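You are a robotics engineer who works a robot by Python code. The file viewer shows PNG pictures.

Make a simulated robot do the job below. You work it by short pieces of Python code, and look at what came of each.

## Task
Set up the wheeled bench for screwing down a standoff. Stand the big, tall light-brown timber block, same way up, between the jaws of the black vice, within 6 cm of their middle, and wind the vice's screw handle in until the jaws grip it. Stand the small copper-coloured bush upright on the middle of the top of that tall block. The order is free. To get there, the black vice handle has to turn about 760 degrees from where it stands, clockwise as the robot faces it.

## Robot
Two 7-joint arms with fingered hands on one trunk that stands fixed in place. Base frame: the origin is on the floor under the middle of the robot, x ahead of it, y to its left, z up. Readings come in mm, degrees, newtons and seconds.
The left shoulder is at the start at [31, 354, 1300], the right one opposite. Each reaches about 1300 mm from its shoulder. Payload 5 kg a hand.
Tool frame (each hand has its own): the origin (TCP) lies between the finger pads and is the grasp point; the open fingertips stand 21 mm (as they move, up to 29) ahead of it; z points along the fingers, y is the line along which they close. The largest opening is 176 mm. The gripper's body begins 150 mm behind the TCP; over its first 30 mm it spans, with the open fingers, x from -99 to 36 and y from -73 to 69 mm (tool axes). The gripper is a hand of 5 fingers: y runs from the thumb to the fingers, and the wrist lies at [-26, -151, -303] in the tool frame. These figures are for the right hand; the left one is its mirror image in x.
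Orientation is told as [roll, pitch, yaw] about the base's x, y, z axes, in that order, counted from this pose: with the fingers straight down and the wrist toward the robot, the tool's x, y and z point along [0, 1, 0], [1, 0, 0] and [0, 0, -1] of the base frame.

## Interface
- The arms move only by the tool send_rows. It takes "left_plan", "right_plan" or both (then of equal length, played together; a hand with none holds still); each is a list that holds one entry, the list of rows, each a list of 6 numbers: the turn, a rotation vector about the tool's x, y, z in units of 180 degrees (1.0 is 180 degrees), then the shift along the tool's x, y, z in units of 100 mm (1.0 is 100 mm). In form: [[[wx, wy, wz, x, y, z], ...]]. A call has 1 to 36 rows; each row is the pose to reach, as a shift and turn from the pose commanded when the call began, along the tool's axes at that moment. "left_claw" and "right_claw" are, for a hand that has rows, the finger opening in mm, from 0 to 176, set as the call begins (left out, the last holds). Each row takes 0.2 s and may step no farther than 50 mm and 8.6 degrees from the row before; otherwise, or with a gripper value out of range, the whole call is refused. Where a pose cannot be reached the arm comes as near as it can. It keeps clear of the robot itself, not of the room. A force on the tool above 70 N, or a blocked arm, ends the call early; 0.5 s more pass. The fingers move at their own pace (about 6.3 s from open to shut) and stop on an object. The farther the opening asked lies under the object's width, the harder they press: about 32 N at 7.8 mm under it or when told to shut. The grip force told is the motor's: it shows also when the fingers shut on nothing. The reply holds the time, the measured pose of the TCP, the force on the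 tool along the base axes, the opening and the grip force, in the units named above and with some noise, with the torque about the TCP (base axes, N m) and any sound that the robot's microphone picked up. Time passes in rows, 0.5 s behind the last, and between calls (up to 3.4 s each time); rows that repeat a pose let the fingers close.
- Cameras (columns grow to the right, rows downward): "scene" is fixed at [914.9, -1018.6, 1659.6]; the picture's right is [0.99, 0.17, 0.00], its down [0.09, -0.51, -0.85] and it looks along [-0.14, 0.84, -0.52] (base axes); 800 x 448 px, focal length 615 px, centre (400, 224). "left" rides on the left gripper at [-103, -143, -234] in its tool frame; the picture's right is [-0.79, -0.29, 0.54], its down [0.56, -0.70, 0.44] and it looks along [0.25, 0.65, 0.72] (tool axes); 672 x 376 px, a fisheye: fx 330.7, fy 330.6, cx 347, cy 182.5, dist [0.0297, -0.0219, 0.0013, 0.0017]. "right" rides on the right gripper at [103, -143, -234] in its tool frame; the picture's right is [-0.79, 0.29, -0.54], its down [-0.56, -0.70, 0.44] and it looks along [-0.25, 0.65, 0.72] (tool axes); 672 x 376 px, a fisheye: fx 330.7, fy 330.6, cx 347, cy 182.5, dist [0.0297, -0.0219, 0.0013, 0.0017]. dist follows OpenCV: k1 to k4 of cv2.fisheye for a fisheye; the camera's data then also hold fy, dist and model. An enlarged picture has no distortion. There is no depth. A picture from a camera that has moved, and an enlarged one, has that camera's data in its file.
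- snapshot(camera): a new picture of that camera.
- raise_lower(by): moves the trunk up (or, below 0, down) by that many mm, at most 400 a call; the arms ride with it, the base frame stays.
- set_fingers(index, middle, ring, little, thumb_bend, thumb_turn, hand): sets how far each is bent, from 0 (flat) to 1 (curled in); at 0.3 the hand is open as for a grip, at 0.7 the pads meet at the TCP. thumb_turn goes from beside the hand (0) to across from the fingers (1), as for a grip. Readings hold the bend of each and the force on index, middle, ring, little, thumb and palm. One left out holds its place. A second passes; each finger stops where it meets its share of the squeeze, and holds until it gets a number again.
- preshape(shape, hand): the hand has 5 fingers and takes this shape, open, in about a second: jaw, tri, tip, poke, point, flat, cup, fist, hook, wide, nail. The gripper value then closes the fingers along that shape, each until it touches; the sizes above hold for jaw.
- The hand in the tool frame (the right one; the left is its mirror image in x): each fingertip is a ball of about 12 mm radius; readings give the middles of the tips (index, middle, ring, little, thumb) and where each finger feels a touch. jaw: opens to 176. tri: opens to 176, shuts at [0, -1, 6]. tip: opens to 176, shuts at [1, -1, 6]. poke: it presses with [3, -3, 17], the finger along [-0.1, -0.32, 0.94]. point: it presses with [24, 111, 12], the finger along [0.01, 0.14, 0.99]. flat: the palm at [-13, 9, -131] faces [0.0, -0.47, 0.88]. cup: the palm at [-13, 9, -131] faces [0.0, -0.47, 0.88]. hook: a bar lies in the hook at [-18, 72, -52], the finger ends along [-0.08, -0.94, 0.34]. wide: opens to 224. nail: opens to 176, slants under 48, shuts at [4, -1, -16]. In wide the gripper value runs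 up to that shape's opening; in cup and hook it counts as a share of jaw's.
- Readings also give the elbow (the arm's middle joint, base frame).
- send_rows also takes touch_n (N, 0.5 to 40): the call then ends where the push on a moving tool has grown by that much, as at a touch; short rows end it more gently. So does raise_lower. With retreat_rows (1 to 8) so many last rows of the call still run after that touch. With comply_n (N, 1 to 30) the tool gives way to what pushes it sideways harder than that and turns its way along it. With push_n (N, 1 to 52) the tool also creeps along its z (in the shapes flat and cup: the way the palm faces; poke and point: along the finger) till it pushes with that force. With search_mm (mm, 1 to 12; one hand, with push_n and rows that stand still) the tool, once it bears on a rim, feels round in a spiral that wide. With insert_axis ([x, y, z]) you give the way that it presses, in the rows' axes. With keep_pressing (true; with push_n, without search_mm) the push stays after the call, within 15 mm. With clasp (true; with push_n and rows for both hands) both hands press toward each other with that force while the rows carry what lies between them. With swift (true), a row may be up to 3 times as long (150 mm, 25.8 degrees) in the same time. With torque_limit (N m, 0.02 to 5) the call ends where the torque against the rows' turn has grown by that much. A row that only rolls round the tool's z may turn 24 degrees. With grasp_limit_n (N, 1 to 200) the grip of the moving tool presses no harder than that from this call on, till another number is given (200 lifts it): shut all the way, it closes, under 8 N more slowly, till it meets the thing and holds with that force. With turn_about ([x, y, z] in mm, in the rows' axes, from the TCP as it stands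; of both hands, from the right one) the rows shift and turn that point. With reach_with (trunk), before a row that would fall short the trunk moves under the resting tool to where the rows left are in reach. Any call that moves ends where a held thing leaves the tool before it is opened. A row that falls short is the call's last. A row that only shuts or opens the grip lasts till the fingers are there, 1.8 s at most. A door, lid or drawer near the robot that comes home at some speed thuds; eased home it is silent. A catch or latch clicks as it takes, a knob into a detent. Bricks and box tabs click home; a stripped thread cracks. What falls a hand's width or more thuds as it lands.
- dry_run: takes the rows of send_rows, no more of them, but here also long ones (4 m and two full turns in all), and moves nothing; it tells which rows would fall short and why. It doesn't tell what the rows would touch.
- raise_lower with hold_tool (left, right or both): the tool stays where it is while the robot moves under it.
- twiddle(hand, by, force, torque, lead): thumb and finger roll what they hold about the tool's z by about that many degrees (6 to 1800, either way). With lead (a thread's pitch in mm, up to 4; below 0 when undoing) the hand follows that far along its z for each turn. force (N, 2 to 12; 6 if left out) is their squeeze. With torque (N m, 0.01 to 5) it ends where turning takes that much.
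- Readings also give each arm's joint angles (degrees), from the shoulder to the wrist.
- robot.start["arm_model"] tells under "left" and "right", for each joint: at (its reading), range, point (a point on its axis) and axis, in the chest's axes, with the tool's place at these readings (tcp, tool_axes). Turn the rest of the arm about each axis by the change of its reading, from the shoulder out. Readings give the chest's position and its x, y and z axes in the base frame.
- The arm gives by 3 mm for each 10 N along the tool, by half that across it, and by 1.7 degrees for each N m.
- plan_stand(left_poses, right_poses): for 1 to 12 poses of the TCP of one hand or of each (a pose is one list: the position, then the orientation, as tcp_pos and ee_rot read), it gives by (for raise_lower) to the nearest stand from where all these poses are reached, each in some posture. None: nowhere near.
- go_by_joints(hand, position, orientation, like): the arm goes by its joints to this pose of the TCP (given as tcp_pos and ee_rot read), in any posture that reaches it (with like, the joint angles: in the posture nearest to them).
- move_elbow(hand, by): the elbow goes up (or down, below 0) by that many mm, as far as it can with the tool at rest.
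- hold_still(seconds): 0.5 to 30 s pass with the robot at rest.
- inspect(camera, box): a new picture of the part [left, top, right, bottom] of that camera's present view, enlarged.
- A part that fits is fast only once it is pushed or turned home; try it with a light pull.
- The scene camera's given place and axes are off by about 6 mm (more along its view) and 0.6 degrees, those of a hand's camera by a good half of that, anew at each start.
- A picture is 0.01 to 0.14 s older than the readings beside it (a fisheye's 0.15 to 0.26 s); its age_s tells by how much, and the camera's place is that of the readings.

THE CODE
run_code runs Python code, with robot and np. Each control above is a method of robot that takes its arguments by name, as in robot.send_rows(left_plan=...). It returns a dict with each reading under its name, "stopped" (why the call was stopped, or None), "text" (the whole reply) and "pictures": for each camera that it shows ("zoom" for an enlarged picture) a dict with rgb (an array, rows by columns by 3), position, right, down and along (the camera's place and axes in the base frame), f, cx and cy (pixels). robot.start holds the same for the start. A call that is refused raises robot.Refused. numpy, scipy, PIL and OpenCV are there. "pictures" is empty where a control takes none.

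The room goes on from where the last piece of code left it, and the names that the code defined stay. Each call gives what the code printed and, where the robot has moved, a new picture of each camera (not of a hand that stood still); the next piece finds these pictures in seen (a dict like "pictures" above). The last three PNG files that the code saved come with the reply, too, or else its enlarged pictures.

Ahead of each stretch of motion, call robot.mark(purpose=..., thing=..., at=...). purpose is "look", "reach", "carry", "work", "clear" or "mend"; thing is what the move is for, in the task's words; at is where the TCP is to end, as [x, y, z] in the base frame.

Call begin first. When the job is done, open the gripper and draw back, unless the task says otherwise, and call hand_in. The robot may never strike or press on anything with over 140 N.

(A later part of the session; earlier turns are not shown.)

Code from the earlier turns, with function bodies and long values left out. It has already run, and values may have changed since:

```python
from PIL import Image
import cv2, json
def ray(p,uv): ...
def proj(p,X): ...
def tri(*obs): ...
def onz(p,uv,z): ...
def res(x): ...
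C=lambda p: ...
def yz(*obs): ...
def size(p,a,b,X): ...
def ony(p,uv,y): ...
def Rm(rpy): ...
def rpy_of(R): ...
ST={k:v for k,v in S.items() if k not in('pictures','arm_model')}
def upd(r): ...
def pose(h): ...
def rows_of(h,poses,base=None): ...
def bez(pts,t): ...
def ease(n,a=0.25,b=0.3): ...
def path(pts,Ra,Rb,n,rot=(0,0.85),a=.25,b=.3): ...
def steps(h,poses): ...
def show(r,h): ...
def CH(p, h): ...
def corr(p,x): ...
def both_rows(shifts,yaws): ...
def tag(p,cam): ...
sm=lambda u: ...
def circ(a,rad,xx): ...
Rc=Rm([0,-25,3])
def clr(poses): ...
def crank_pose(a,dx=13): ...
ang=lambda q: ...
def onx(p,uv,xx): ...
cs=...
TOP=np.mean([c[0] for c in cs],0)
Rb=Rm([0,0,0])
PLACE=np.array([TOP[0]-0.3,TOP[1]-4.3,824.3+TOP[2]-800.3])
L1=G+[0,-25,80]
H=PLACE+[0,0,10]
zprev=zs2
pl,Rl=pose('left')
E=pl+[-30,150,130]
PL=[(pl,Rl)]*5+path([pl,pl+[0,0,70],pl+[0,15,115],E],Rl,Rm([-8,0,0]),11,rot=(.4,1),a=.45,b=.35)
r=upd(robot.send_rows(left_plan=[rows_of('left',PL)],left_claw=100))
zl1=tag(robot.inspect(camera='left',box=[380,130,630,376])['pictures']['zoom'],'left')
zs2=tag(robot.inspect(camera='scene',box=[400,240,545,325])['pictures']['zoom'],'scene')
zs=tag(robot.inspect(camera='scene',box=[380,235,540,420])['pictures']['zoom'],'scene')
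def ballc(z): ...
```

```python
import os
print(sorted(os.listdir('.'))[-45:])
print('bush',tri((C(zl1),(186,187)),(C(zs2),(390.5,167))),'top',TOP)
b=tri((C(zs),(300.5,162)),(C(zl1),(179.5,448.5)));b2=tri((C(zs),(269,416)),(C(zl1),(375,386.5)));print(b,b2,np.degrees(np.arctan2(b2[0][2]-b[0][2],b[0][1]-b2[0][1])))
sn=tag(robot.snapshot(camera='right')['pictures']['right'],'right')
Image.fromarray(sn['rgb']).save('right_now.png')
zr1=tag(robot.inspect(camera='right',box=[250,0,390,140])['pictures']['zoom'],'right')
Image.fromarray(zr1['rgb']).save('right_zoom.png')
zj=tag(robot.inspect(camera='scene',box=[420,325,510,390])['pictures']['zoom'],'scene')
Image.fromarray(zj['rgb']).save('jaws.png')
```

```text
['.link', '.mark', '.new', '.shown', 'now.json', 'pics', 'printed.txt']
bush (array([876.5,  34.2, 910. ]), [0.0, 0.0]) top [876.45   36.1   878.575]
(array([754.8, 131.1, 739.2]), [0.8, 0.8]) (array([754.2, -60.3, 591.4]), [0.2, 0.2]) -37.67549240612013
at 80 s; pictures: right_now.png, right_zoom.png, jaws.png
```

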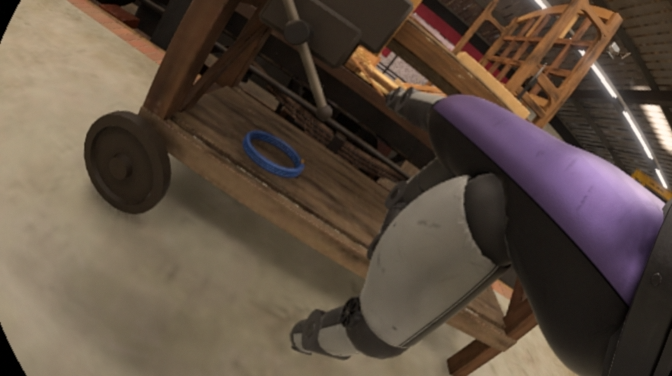

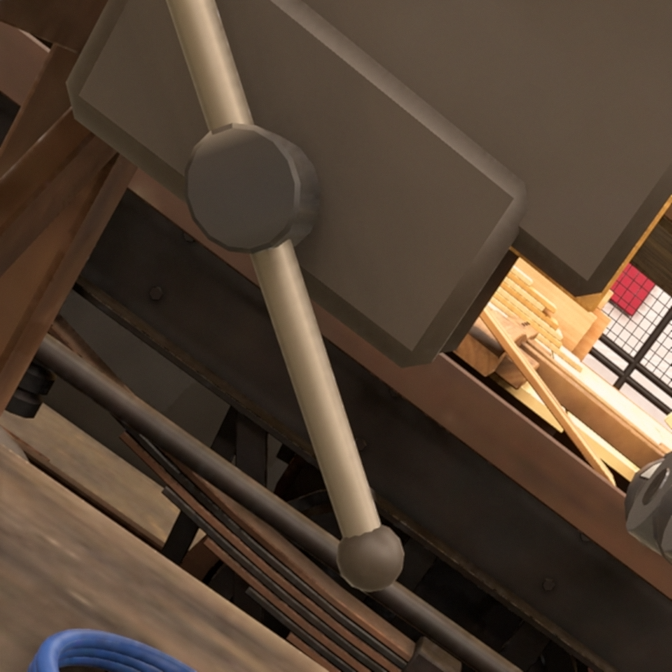

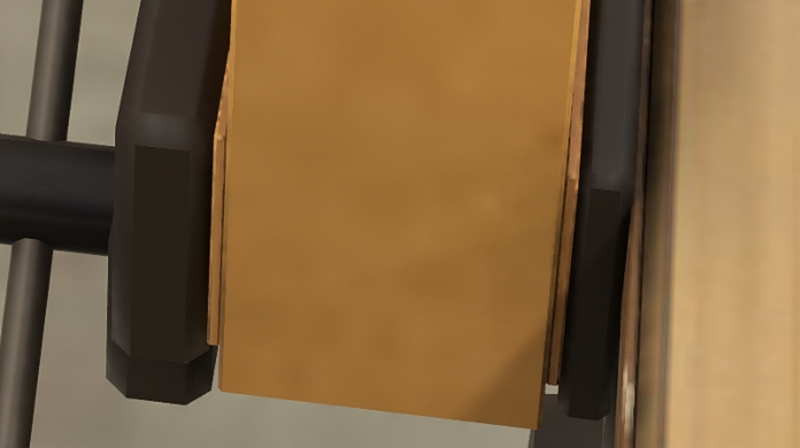

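```python
def L(n): return np.array(Image.open(f'pics/{n:03d}_zoom.png').convert('L')).astype(np.float32)
def sh(a,b,box):
    x0,y0,x1,y1=box;w=np.eye(2,3,dtype=np.float32)
    try:
        _,w=cv2.findTransformECC(a[y0:y1,x0:x1],b[y0:y1,x0:x1],w,cv2.MOTION_TRANSLATION,(3,200,1e-7),None,3);return w[:,2].round(2)
    except Exception as e: return None
a,b=L(85),L(89)
print('753->790 block',sh(a,b,(340,20,420,80)),sh(a,b,(530,30,600,100)),'jaw',sh(a,b,(262,300,335,365)),'fixed',sh(a,b,(590,170,640,240)))
a,b=L(90),L(95)
print('push1->push2 ball',sh(a,b,(80,310,125,370)),'jaw',sh(a,b,(300,110,380,180)))
zn=robot.inspect(camera='scene',box=[400,320,520,390])['pictures']['zoom']
a=L(94);b=np.array(Image.fromarray(zn['rgb']).convert('L')).astype(np.float32)
print('push2->now block',sh(a,b,(255,365,330,420)),'jaw',sh(a,b,(140,340,245,425)),'fixed',sh(a,b,(600,170,660,240)))
a,b=L(82),L(94)
print('641->push2 block',sh(a,b,(258,380,330,420)),sh(a,b,(520,400,575,445)),'fixed',sh(a,b,(600,170,660,240)))
```

```text
753->790 block [0.11 0.  ] [0.01 0.03] jaw [1.77 0.21] fixed [-0.02 -0.03]
push1->push2 ball [0.36 0.65] jaw [0.42 0.58]
push2->now block [-0.13 -0.05] jaw [-0.05 -0.01] fixed [ 0.01 -0.02]
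641->push2 block [ 0.06 -0.09] [ 0.11 -0.15] fixed [-0.02 -0.01]
at 80 s; pictures: 131_zoom.png
```

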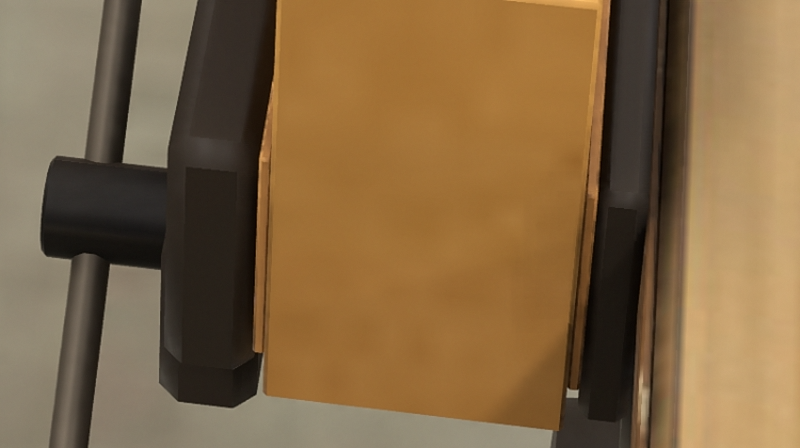

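```python
zA=robot.inspect(camera='left',box=[440,230,600,376])['pictures']['zoom']
p,R=pose('right');RAD=88;tip=np.array([21,171,-46.])
q=crank_pose(-16,15)[0]
PR=path([p,p+[25,(q-p)[1],(q-p)[2]],q+[-70,0,0],q],R,Rc,8,rot=(0,.6),a=.4,b=.4)
print(np.array([a+b@tip for a,b in PR]).round())
PR+=[crank_pose(a,15) for a in(-20,-24,-27,-29.5,-31.5,-33,-34.5,-35.5)]
robot.mark(purpose='mend',thing='black vice handle',at=PR[-1][0].round().tolist())
r=upd(robot.send_rows(right_plan=[rows_of('right',PR)]));show(r,'right');CMD=PR[-1]
zB=robot.inspect(camera='left',box=[440,230,600,376])['pictures']['zoom']
zr1=tag(robot.inspect(camera='right',box=[270,20,450,180])['pictures']['zoom'],'right')
p,R=pose('right');print(CMD[0],p+R@ST['right_fingertips'][0],ang(p+R@ST['right_fingertips'][0]))
```

```text
[[ 655. -109.  669.]
 [ 662.  -94.  662.]
 [ 671.  -75.  653.]
 [ 687.  -57.  645.]
 [ 709.  -50.  642.]
 [ 730.  -49.  641.]
 [ 745.  -49.  641.]
 [ 751.  -49.  641.]]
stopped None
t: 83.9
right_tcp_pos: [619.6, -63.7, 502.6]
right_ee_rot: [0.5, -25.5, 2.2]
right_contact_force: [0.7, -3.2, 3.5]
right_torque: [0.41, -0.41, -0.33]
right_gripper_width: 247.4
right_grasp_force: 1.9
right_shape: fingers
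right_bend: [0.0, 0.9, 0.9, 0.9, 0.49, 0.98]
right_finger forces: [3.9, 0.1, 0.0, 0.0, 0.0, 0.0]
right_fingertips: [[20.9, 178.0, -56.0], [-16.6, -24.6, -67.9], [-42.4, -30.6, -76.0], [-60.4, -26.4, -86.4], [-0.1, -75.8, 6.1]]
right_touch: [[26.5, 175.4, -47.7], -, -, -, -]
right_joint angles: [21.0, 23.1, -77.4, 94.1, -42.9, -65.4, 93.7]
right_elbow: [189.5, -517.8, 851.6]
right joints allow a turn about the tool's z of: [120.0, -110.0]
trunk travel left (down, up): [-459.0, 342.0]
chest position: [30.3, 0.5, 1301.4]
chest axes: [[0.9983, 0.0, -0.0576], [0.0, 1.0, 0.0], [0.0576, 0.0, 0.9983]]
[617.26661392 -64.00690671 500.24025894] [755.18985079 -38.06558979 629.93844421] -25.6120057589926
at 84 s; pictures: scene, right, 132_zoom.png, 134_zoom.png, 135_zoom.png
```

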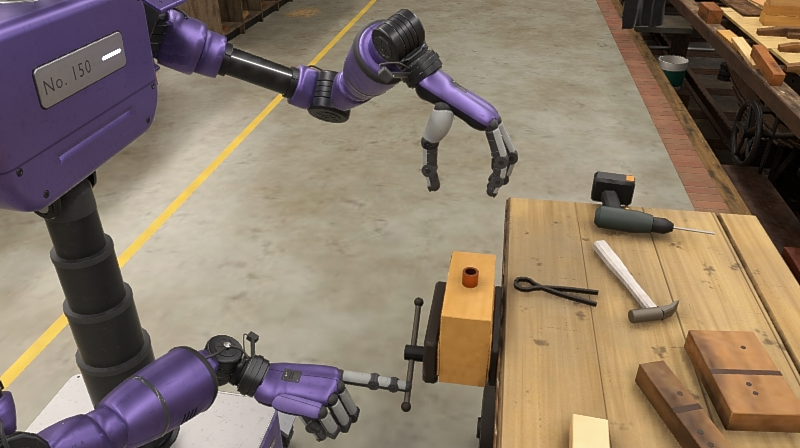

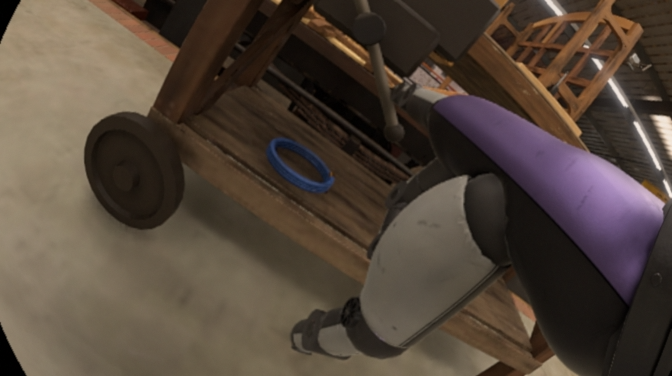

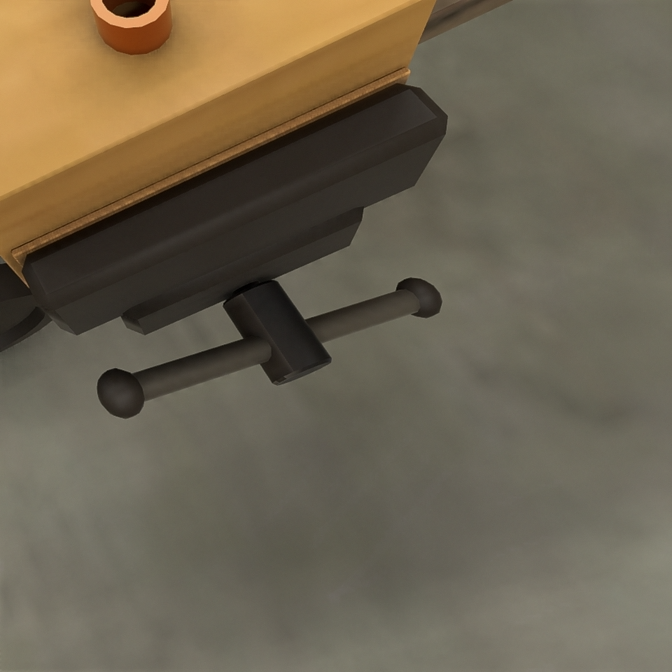

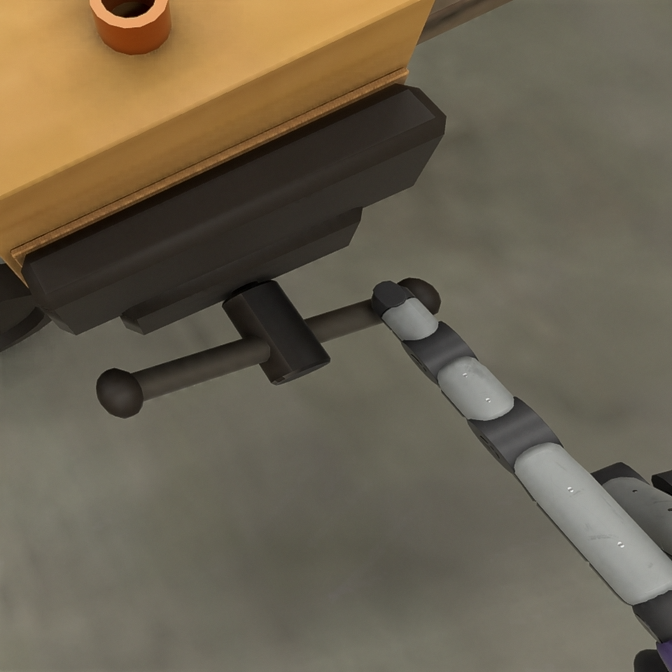

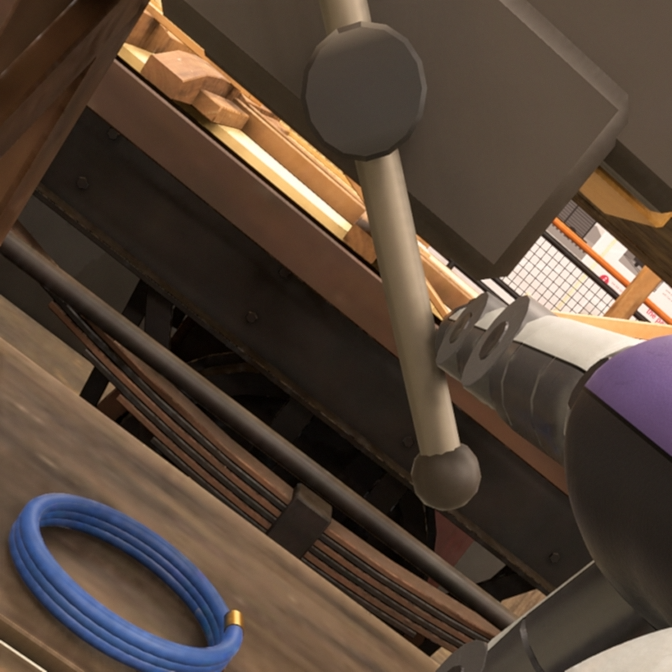

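```python
PR=[crank_pose(-720+a,dx) for a,dx in((-35.5,2),(-36,8),(-37,12),(-38.5,13),(-40,13),(-41,13))]
robot.mark(purpose='mend',thing='black vice handle',at=PR[-1][0].round().tolist())
r=upd(robot.send_rows(right_plan=[rows_of('right',PR,CMD)],touch_n=14));show(r,'right');CMD=PR[-1]
zC=robot.inspect(camera='left',box=[440,230,600,376])['pictures']['zoom']
gr=lambda z:np.array(Image.fromarray(z['rgb']).convert('L')).astype(np.float32)
for z in(zB,zC): print('ball',sh(gr(zA),gr(z),(85,358,140,428)),'jaw',sh(gr(zA),gr(z),(105,300,175,350)))
p,R=pose('right');print(CMD[0],p+R@ST['right_fingertips'][0],ang(p+R@ST['right_fingertips'][0]))
tag(zC,'left');print('px per deg',proj(C(zC),circ(142.3-1,120.7,754.5))-proj(C(zC),circ(142.3,120.7,754.5)))
```

```text
stopped None
t: 85.6
right_tcp_pos: [637.3, -58.8, 501.7]
right_ee_rot: [1.5, -27.0, 1.4]
right_contact_force: [1.9, -3.2, 9.3]
right_torque: [0.73, -1.06, -0.45]
right_gripper_width: 243.9
right_grasp_force: 5.0
right_shape: fingers
right_bend: [0.0, 0.9, 0.9, 0.9, 0.49, 0.98]
right_finger forces: [10.1, 0.1, 0.0, 0.0, 0.0, 0.0]
right_fingertips: [[21.2, 175.0, -52.4], [-16.6, -24.6, -67.9], [-42.4, -30.6, -76.0], [-60.4, -26.4, -86.4], [-0.1, -75.8, 6.1]]
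right_touch: [[25.7, 163.4, -52.0], -, -, -, -]
right_joint angles: [22.0, 21.9, -77.4, 91.4, -44.1, -64.3, 96.0]
right_elbow: [195.6, -506.6, 854.7]
right joints allow a turn about the tool's z of: [120.0, -120.0]
trunk travel left (down, up): [-459.0, 342.0]
chest position: [29.3, -0.3, 1301.0]
chest axes: [[0.9983, 0.0, -0.0576], [0.0, 1.0, 0.0], [0.0576, 0.0, 0.9983]]
ball [-0.9  -0.25] jaw [-0.71 -0.14]
ball [ 1.67 -3.05] jaw [-0.98 -0.68]
[633.40411392 -58.77918415 493.60892449] [768.66960563 -35.76241424 628.31554549] -27.363243907908092
px per deg [[ 1.94574513 -1.26362642]]
at 86 s; pictures: scene, right, 138_zoom.png
```

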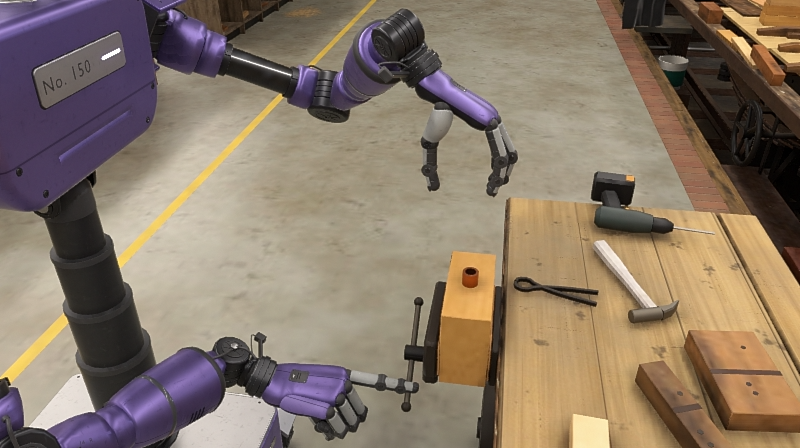

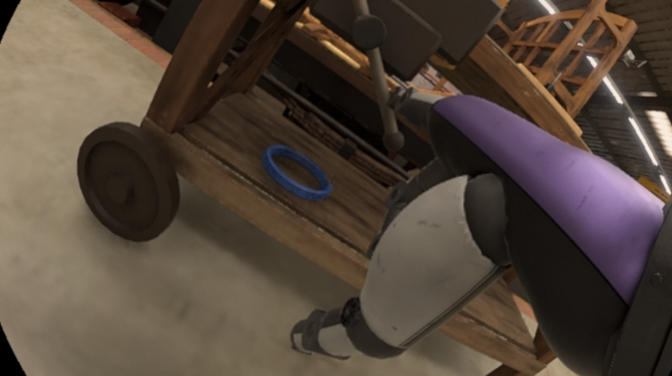

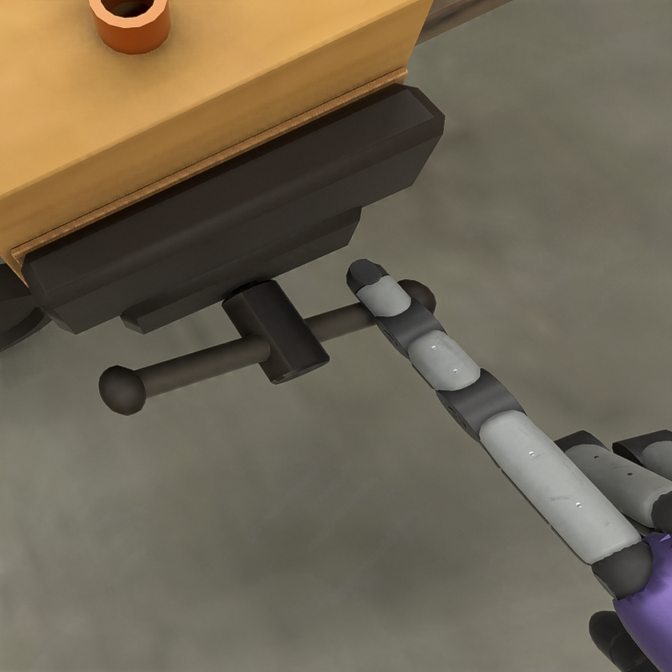

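```python
RAD=91
PR=[crank_pose(-720+a,12) for a in(-42.5,-44,-45.5,-47,-48)]
r=upd(robot.send_rows(right_plan=[rows_of('right',PR,CMD)]));show(r,'right');CMD=PR[-1]
zD=robot.inspect(camera='left',box=[440,230,600,376])['pictures']['zoom']
def turned(z):
    d=sh(gr(zA),gr(z),(85,352,145,428))-sh(gr(zA),gr(z),(105,300,175,350));v=np.array([1.946,-1.264]);return d,round(float(d@v/(v@v)),2)
print(turned(zC),turned(zD))
p,R=pose('right');print(CMD[0],p+R@ST['right_fingertips'][0],ang(p+R@ST['right_fingertips'][0]))
```

```text
stopped None
t: 87.1
right_tcp_pos: [636.7, -53.4, 492.4]
right_ee_rot: [2.6, -27.4, 0.0]
right_contact_force: [2.5, -8.4, 12.5]
right_torque: [1.33, -1.22, -1.06]
right_gripper_width: 247.4
right_grasp_force: 7.4
right_shape: fingers
right_bend: [0.0, 0.9, 0.9, 0.9, 0.49, 0.98]
right_finger forces: [14.7, 0.0, 0.0, 0.0, 0.0, 0.0]
right_fingertips: [[22.1, 177.4, -55.7], [-16.6, -24.6, -67.9], [-42.4, -30.6, -76.0], [-60.4, -26.4, -86.4], [-0.1, -75.8, 6.1]]
right_touch: [[27.7, 164.2, -54.9], -, -, -, -]
right_joint angles: [21.3, 20.9, -77.1, 89.6, -45.8, -64.0, 98.2]
right_elbow: [192.1, -495.4, 851.1]
right joints allow a turn about the tool's z of: [110.0, -120.0]
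trunk travel left (down, up): [-459.0, 342.0]
chest position: [29.0, -0.5, 1300.9]
chest axes: [[0.9984, 0.0, -0.0574], [0.0, 1.0, 0.0002], [0.0574, -0.0002, 0.9984]]
(array([ 2.69, -2.36], dtype=float32), 1.53) (array([ 5.2200003, -4.06     ], dtype=float32), 2.84)
[632.57911392 -53.25562627 483.71593992] [768.1303484  -33.84946885 624.32990658] -30.501422200254083
at 87 s; pictures: scene, right, 141_zoom.png
```

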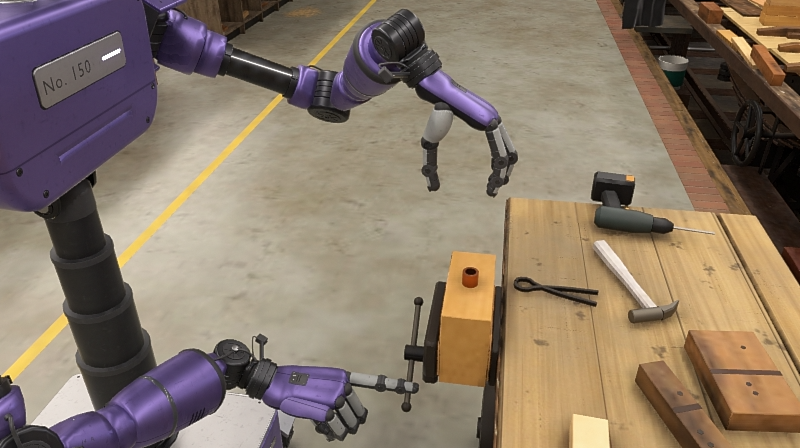

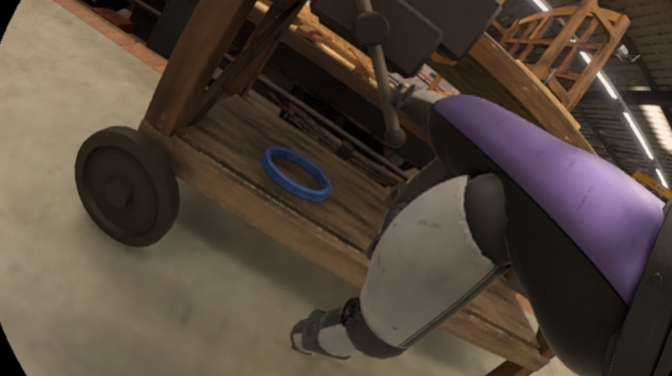

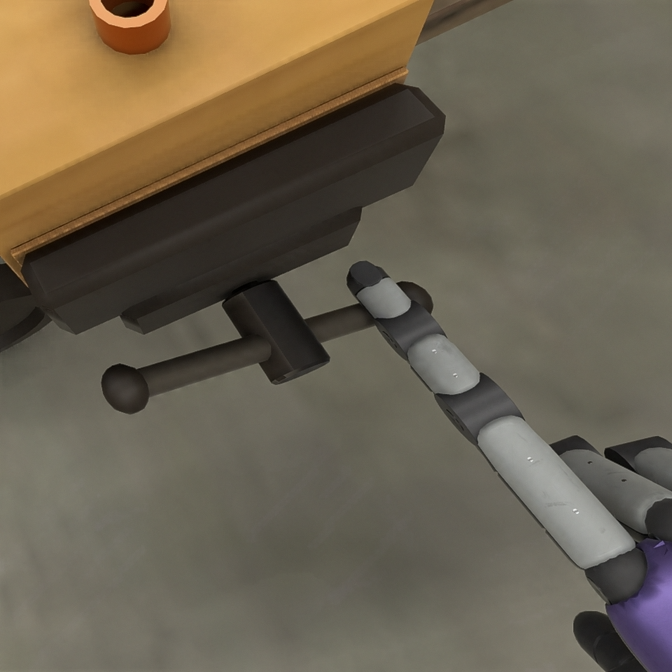

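```python
RAD=88
PR=[crank_pose(-720+a,12) for a in(-45,-40,-34,-27,-20)]
q=PR[-1][0];T=q+[-70,-12,18]
PR+=path([q,q+[-10,-3,10],T],Rc,Rc,5,a=.3,b=.4)
robot.mark(purpose='clear',thing='black vice handle',at=T.round().tolist())
r=upd(robot.send_rows(right_plan=[rows_of('right',PR,CMD)]));show(r,'right');CMD=PR[-1]
zE=robot.inspect(camera='left',box=[440,230,600,376])['pictures']['zoom']
print(turned(zE))
```

```text
stopped None
t: 89.6
right_tcp_pos: [562.2, -87.4, 540.3]
right_ee_rot: [0.0, -25.2, 3.0]
right_contact_force: [0.4, 0.1, 1.0]
right_torque: [-0.03, 0.02, -0.02]
right_gripper_width: 235.5
right_grasp_force: 0.0
right_shape: fingers
right_bend: [0.0, 0.9, 0.9, 0.9, 0.49, 0.98]
right_finger forces: [0.0, 0.0, 0.0, 0.1, 0.1, 0.0]
right_fingertips: [[19.8, 169.3, -43.3], [-16.6, -24.6, -67.9], [-42.4, -30.6, -76.0], [-60.4, -26.4, -86.4], [-0.1, -75.8, 6.1]]
right_joint angles: [18.6, 28.2, -78.8, 104.8, -43.1, -70.5, 90.8]
right_elbow: [161.2, -557.9, 865.8]
right joints allow a turn about the tool's z of: [120.0, -120.0]
trunk travel left (down, up): [-459.0, 342.0]
chest position: [29.3, -0.2, 1301.0]
chest axes: [[0.9983, 0.0, -0.0576], [0.0, 1.0, -0.0001], [0.0576, 0.0001, 0.9983]]
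(array([ 5.62, -3.76], dtype=float32), 2.91)
at 90 s; pictures: scene, right, 144_zoom.png
```

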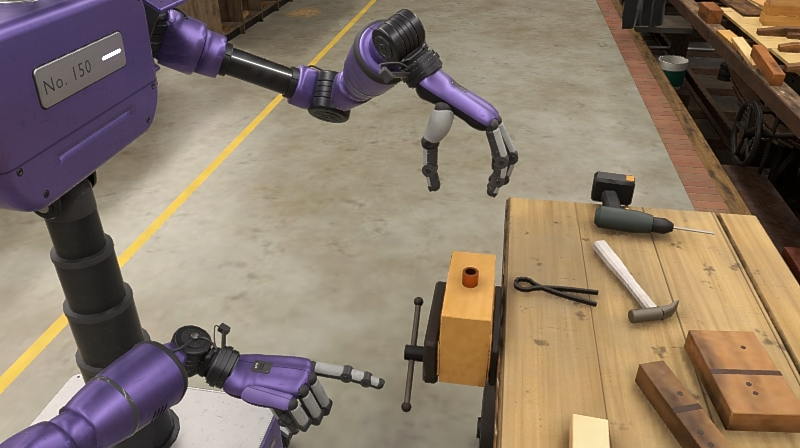

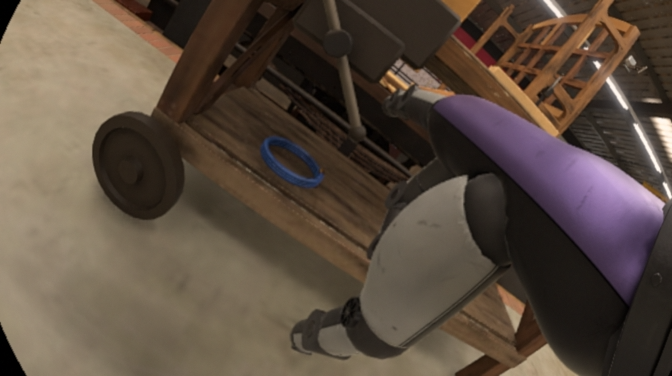

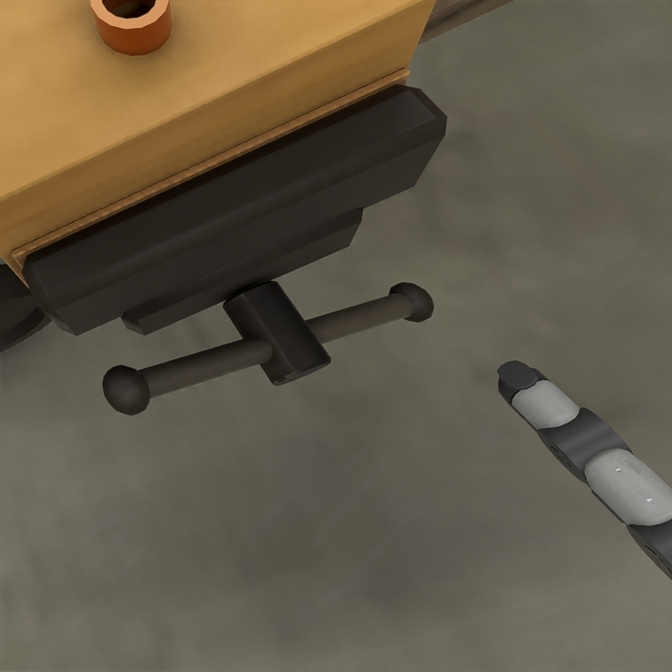

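```python
T=np.array([520,-240,660.])
PR=path([CMD[0],CMD[0]+[-40,-30,25],T],Rc,Rm([0,-18,0]),12,a=.3,b=.5)
rows=rows_of('right',PR,CMD);t=robot.dry_run(right_plan=[rows])['text'];print(t)
if t.startswith('every row'):
    robot.mark(purpose='clear',thing='black vice handle',at=T.tolist())
    r=upd(robot.send_rows(right_plan=[rows],right_claw=130));show(r,'right')
zF=robot.inspect(camera='left',box=[440,230,600,376])['pictures']['zoom'];print(turned(zF))
zs=robot.inspect(camera='scene',box=[380,235,540,420])['pictures']['zoom']
```

```text
every row is in reach
right fingertips at the last pose, as now bent (base frame): [[667.0, -219.0, 754.0], [475.0, -255.0, 718.0], [468.0, -281.0, 724.0], [468.0, -299.0, 735.0], [449.0, -239.0, 632.0]]
stopped None
t: 92.4
right_tcp_pos: [519.8, -238.9, 660.7]
right_ee_rot: [0.2, -18.3, 0.1]
right_contact_force: [0.2, 0.1, -0.1]
right_torque: [0.02, -0.07, 0.01]
right_gripper_width: 127.5
right_grasp_force: 0.0
right_shape: jaw
right_bend: [0.4, 0.4, 0.41, 0.42, 0.42, 0.99]
right_finger forces: [0.0, 0.1, 0.0, 0.0, 0.0, 0.0]
right_fingertips: [[9.9, 78.3, 6.4], [-19.2, 77.3, 6.6], [-47.8, 77.9, 0.8], [-73.4, 77.4, -22.8], [0.4, -79.5, 4.9]]
right_joint angles: [18.2, 48.7, -72.6, 130.6, -27.4, -76.2, 84.3]
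right_elbow: [139.9, -703.8, 960.8]
right joints allow a turn about the tool's z of: [110.0, -100.0]
trunk travel left (down, up): [-459.0, 342.0]
chest position: [29.4, -0.2, 1300.7]
chest axes: [[0.9983, 0.0, -0.0578], [0.0, 1.0, 0.0], [0.0578, 0.0, 0.9983]]
(array([ 5.5200005, -3.81     ], dtype=float32), 2.89)
at 92 s; pictures: scene, right, 148_zoom.png, 149_zoom.png
```

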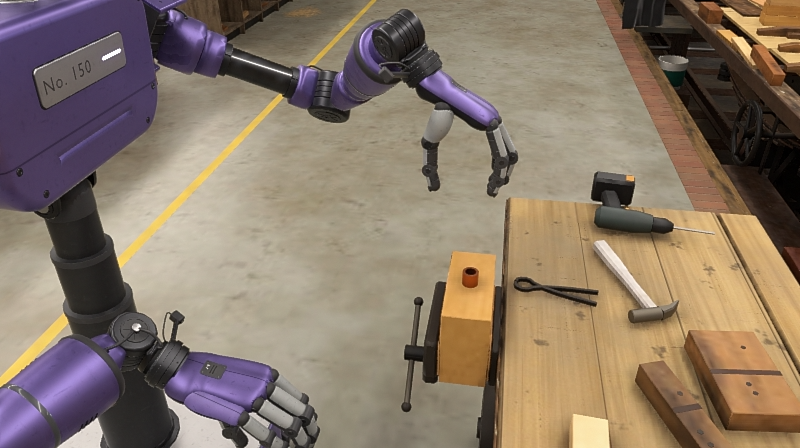

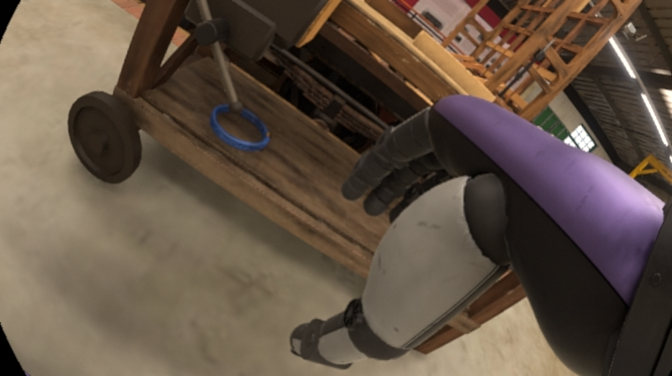

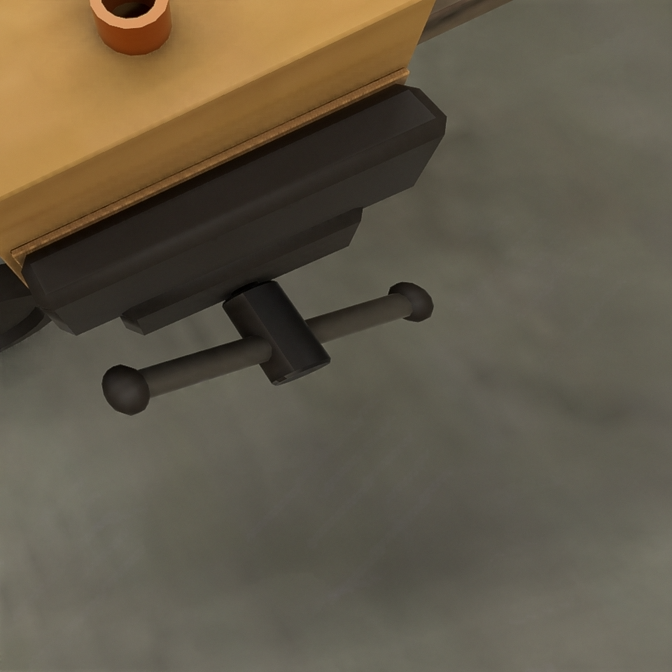

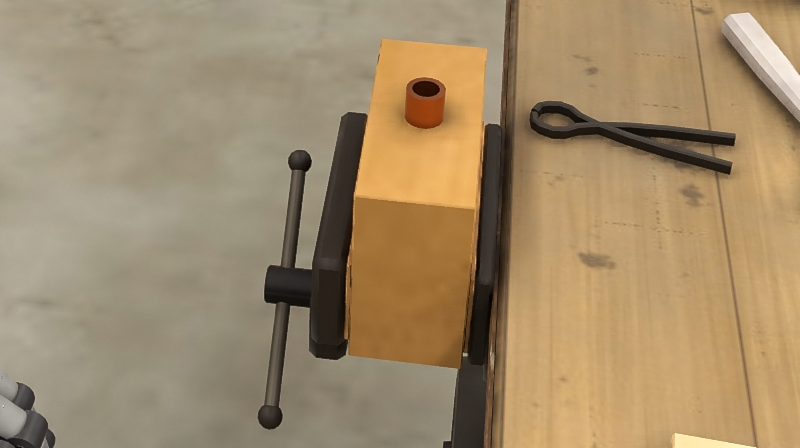

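Request:
hand_in()

```text
Handed in.
```

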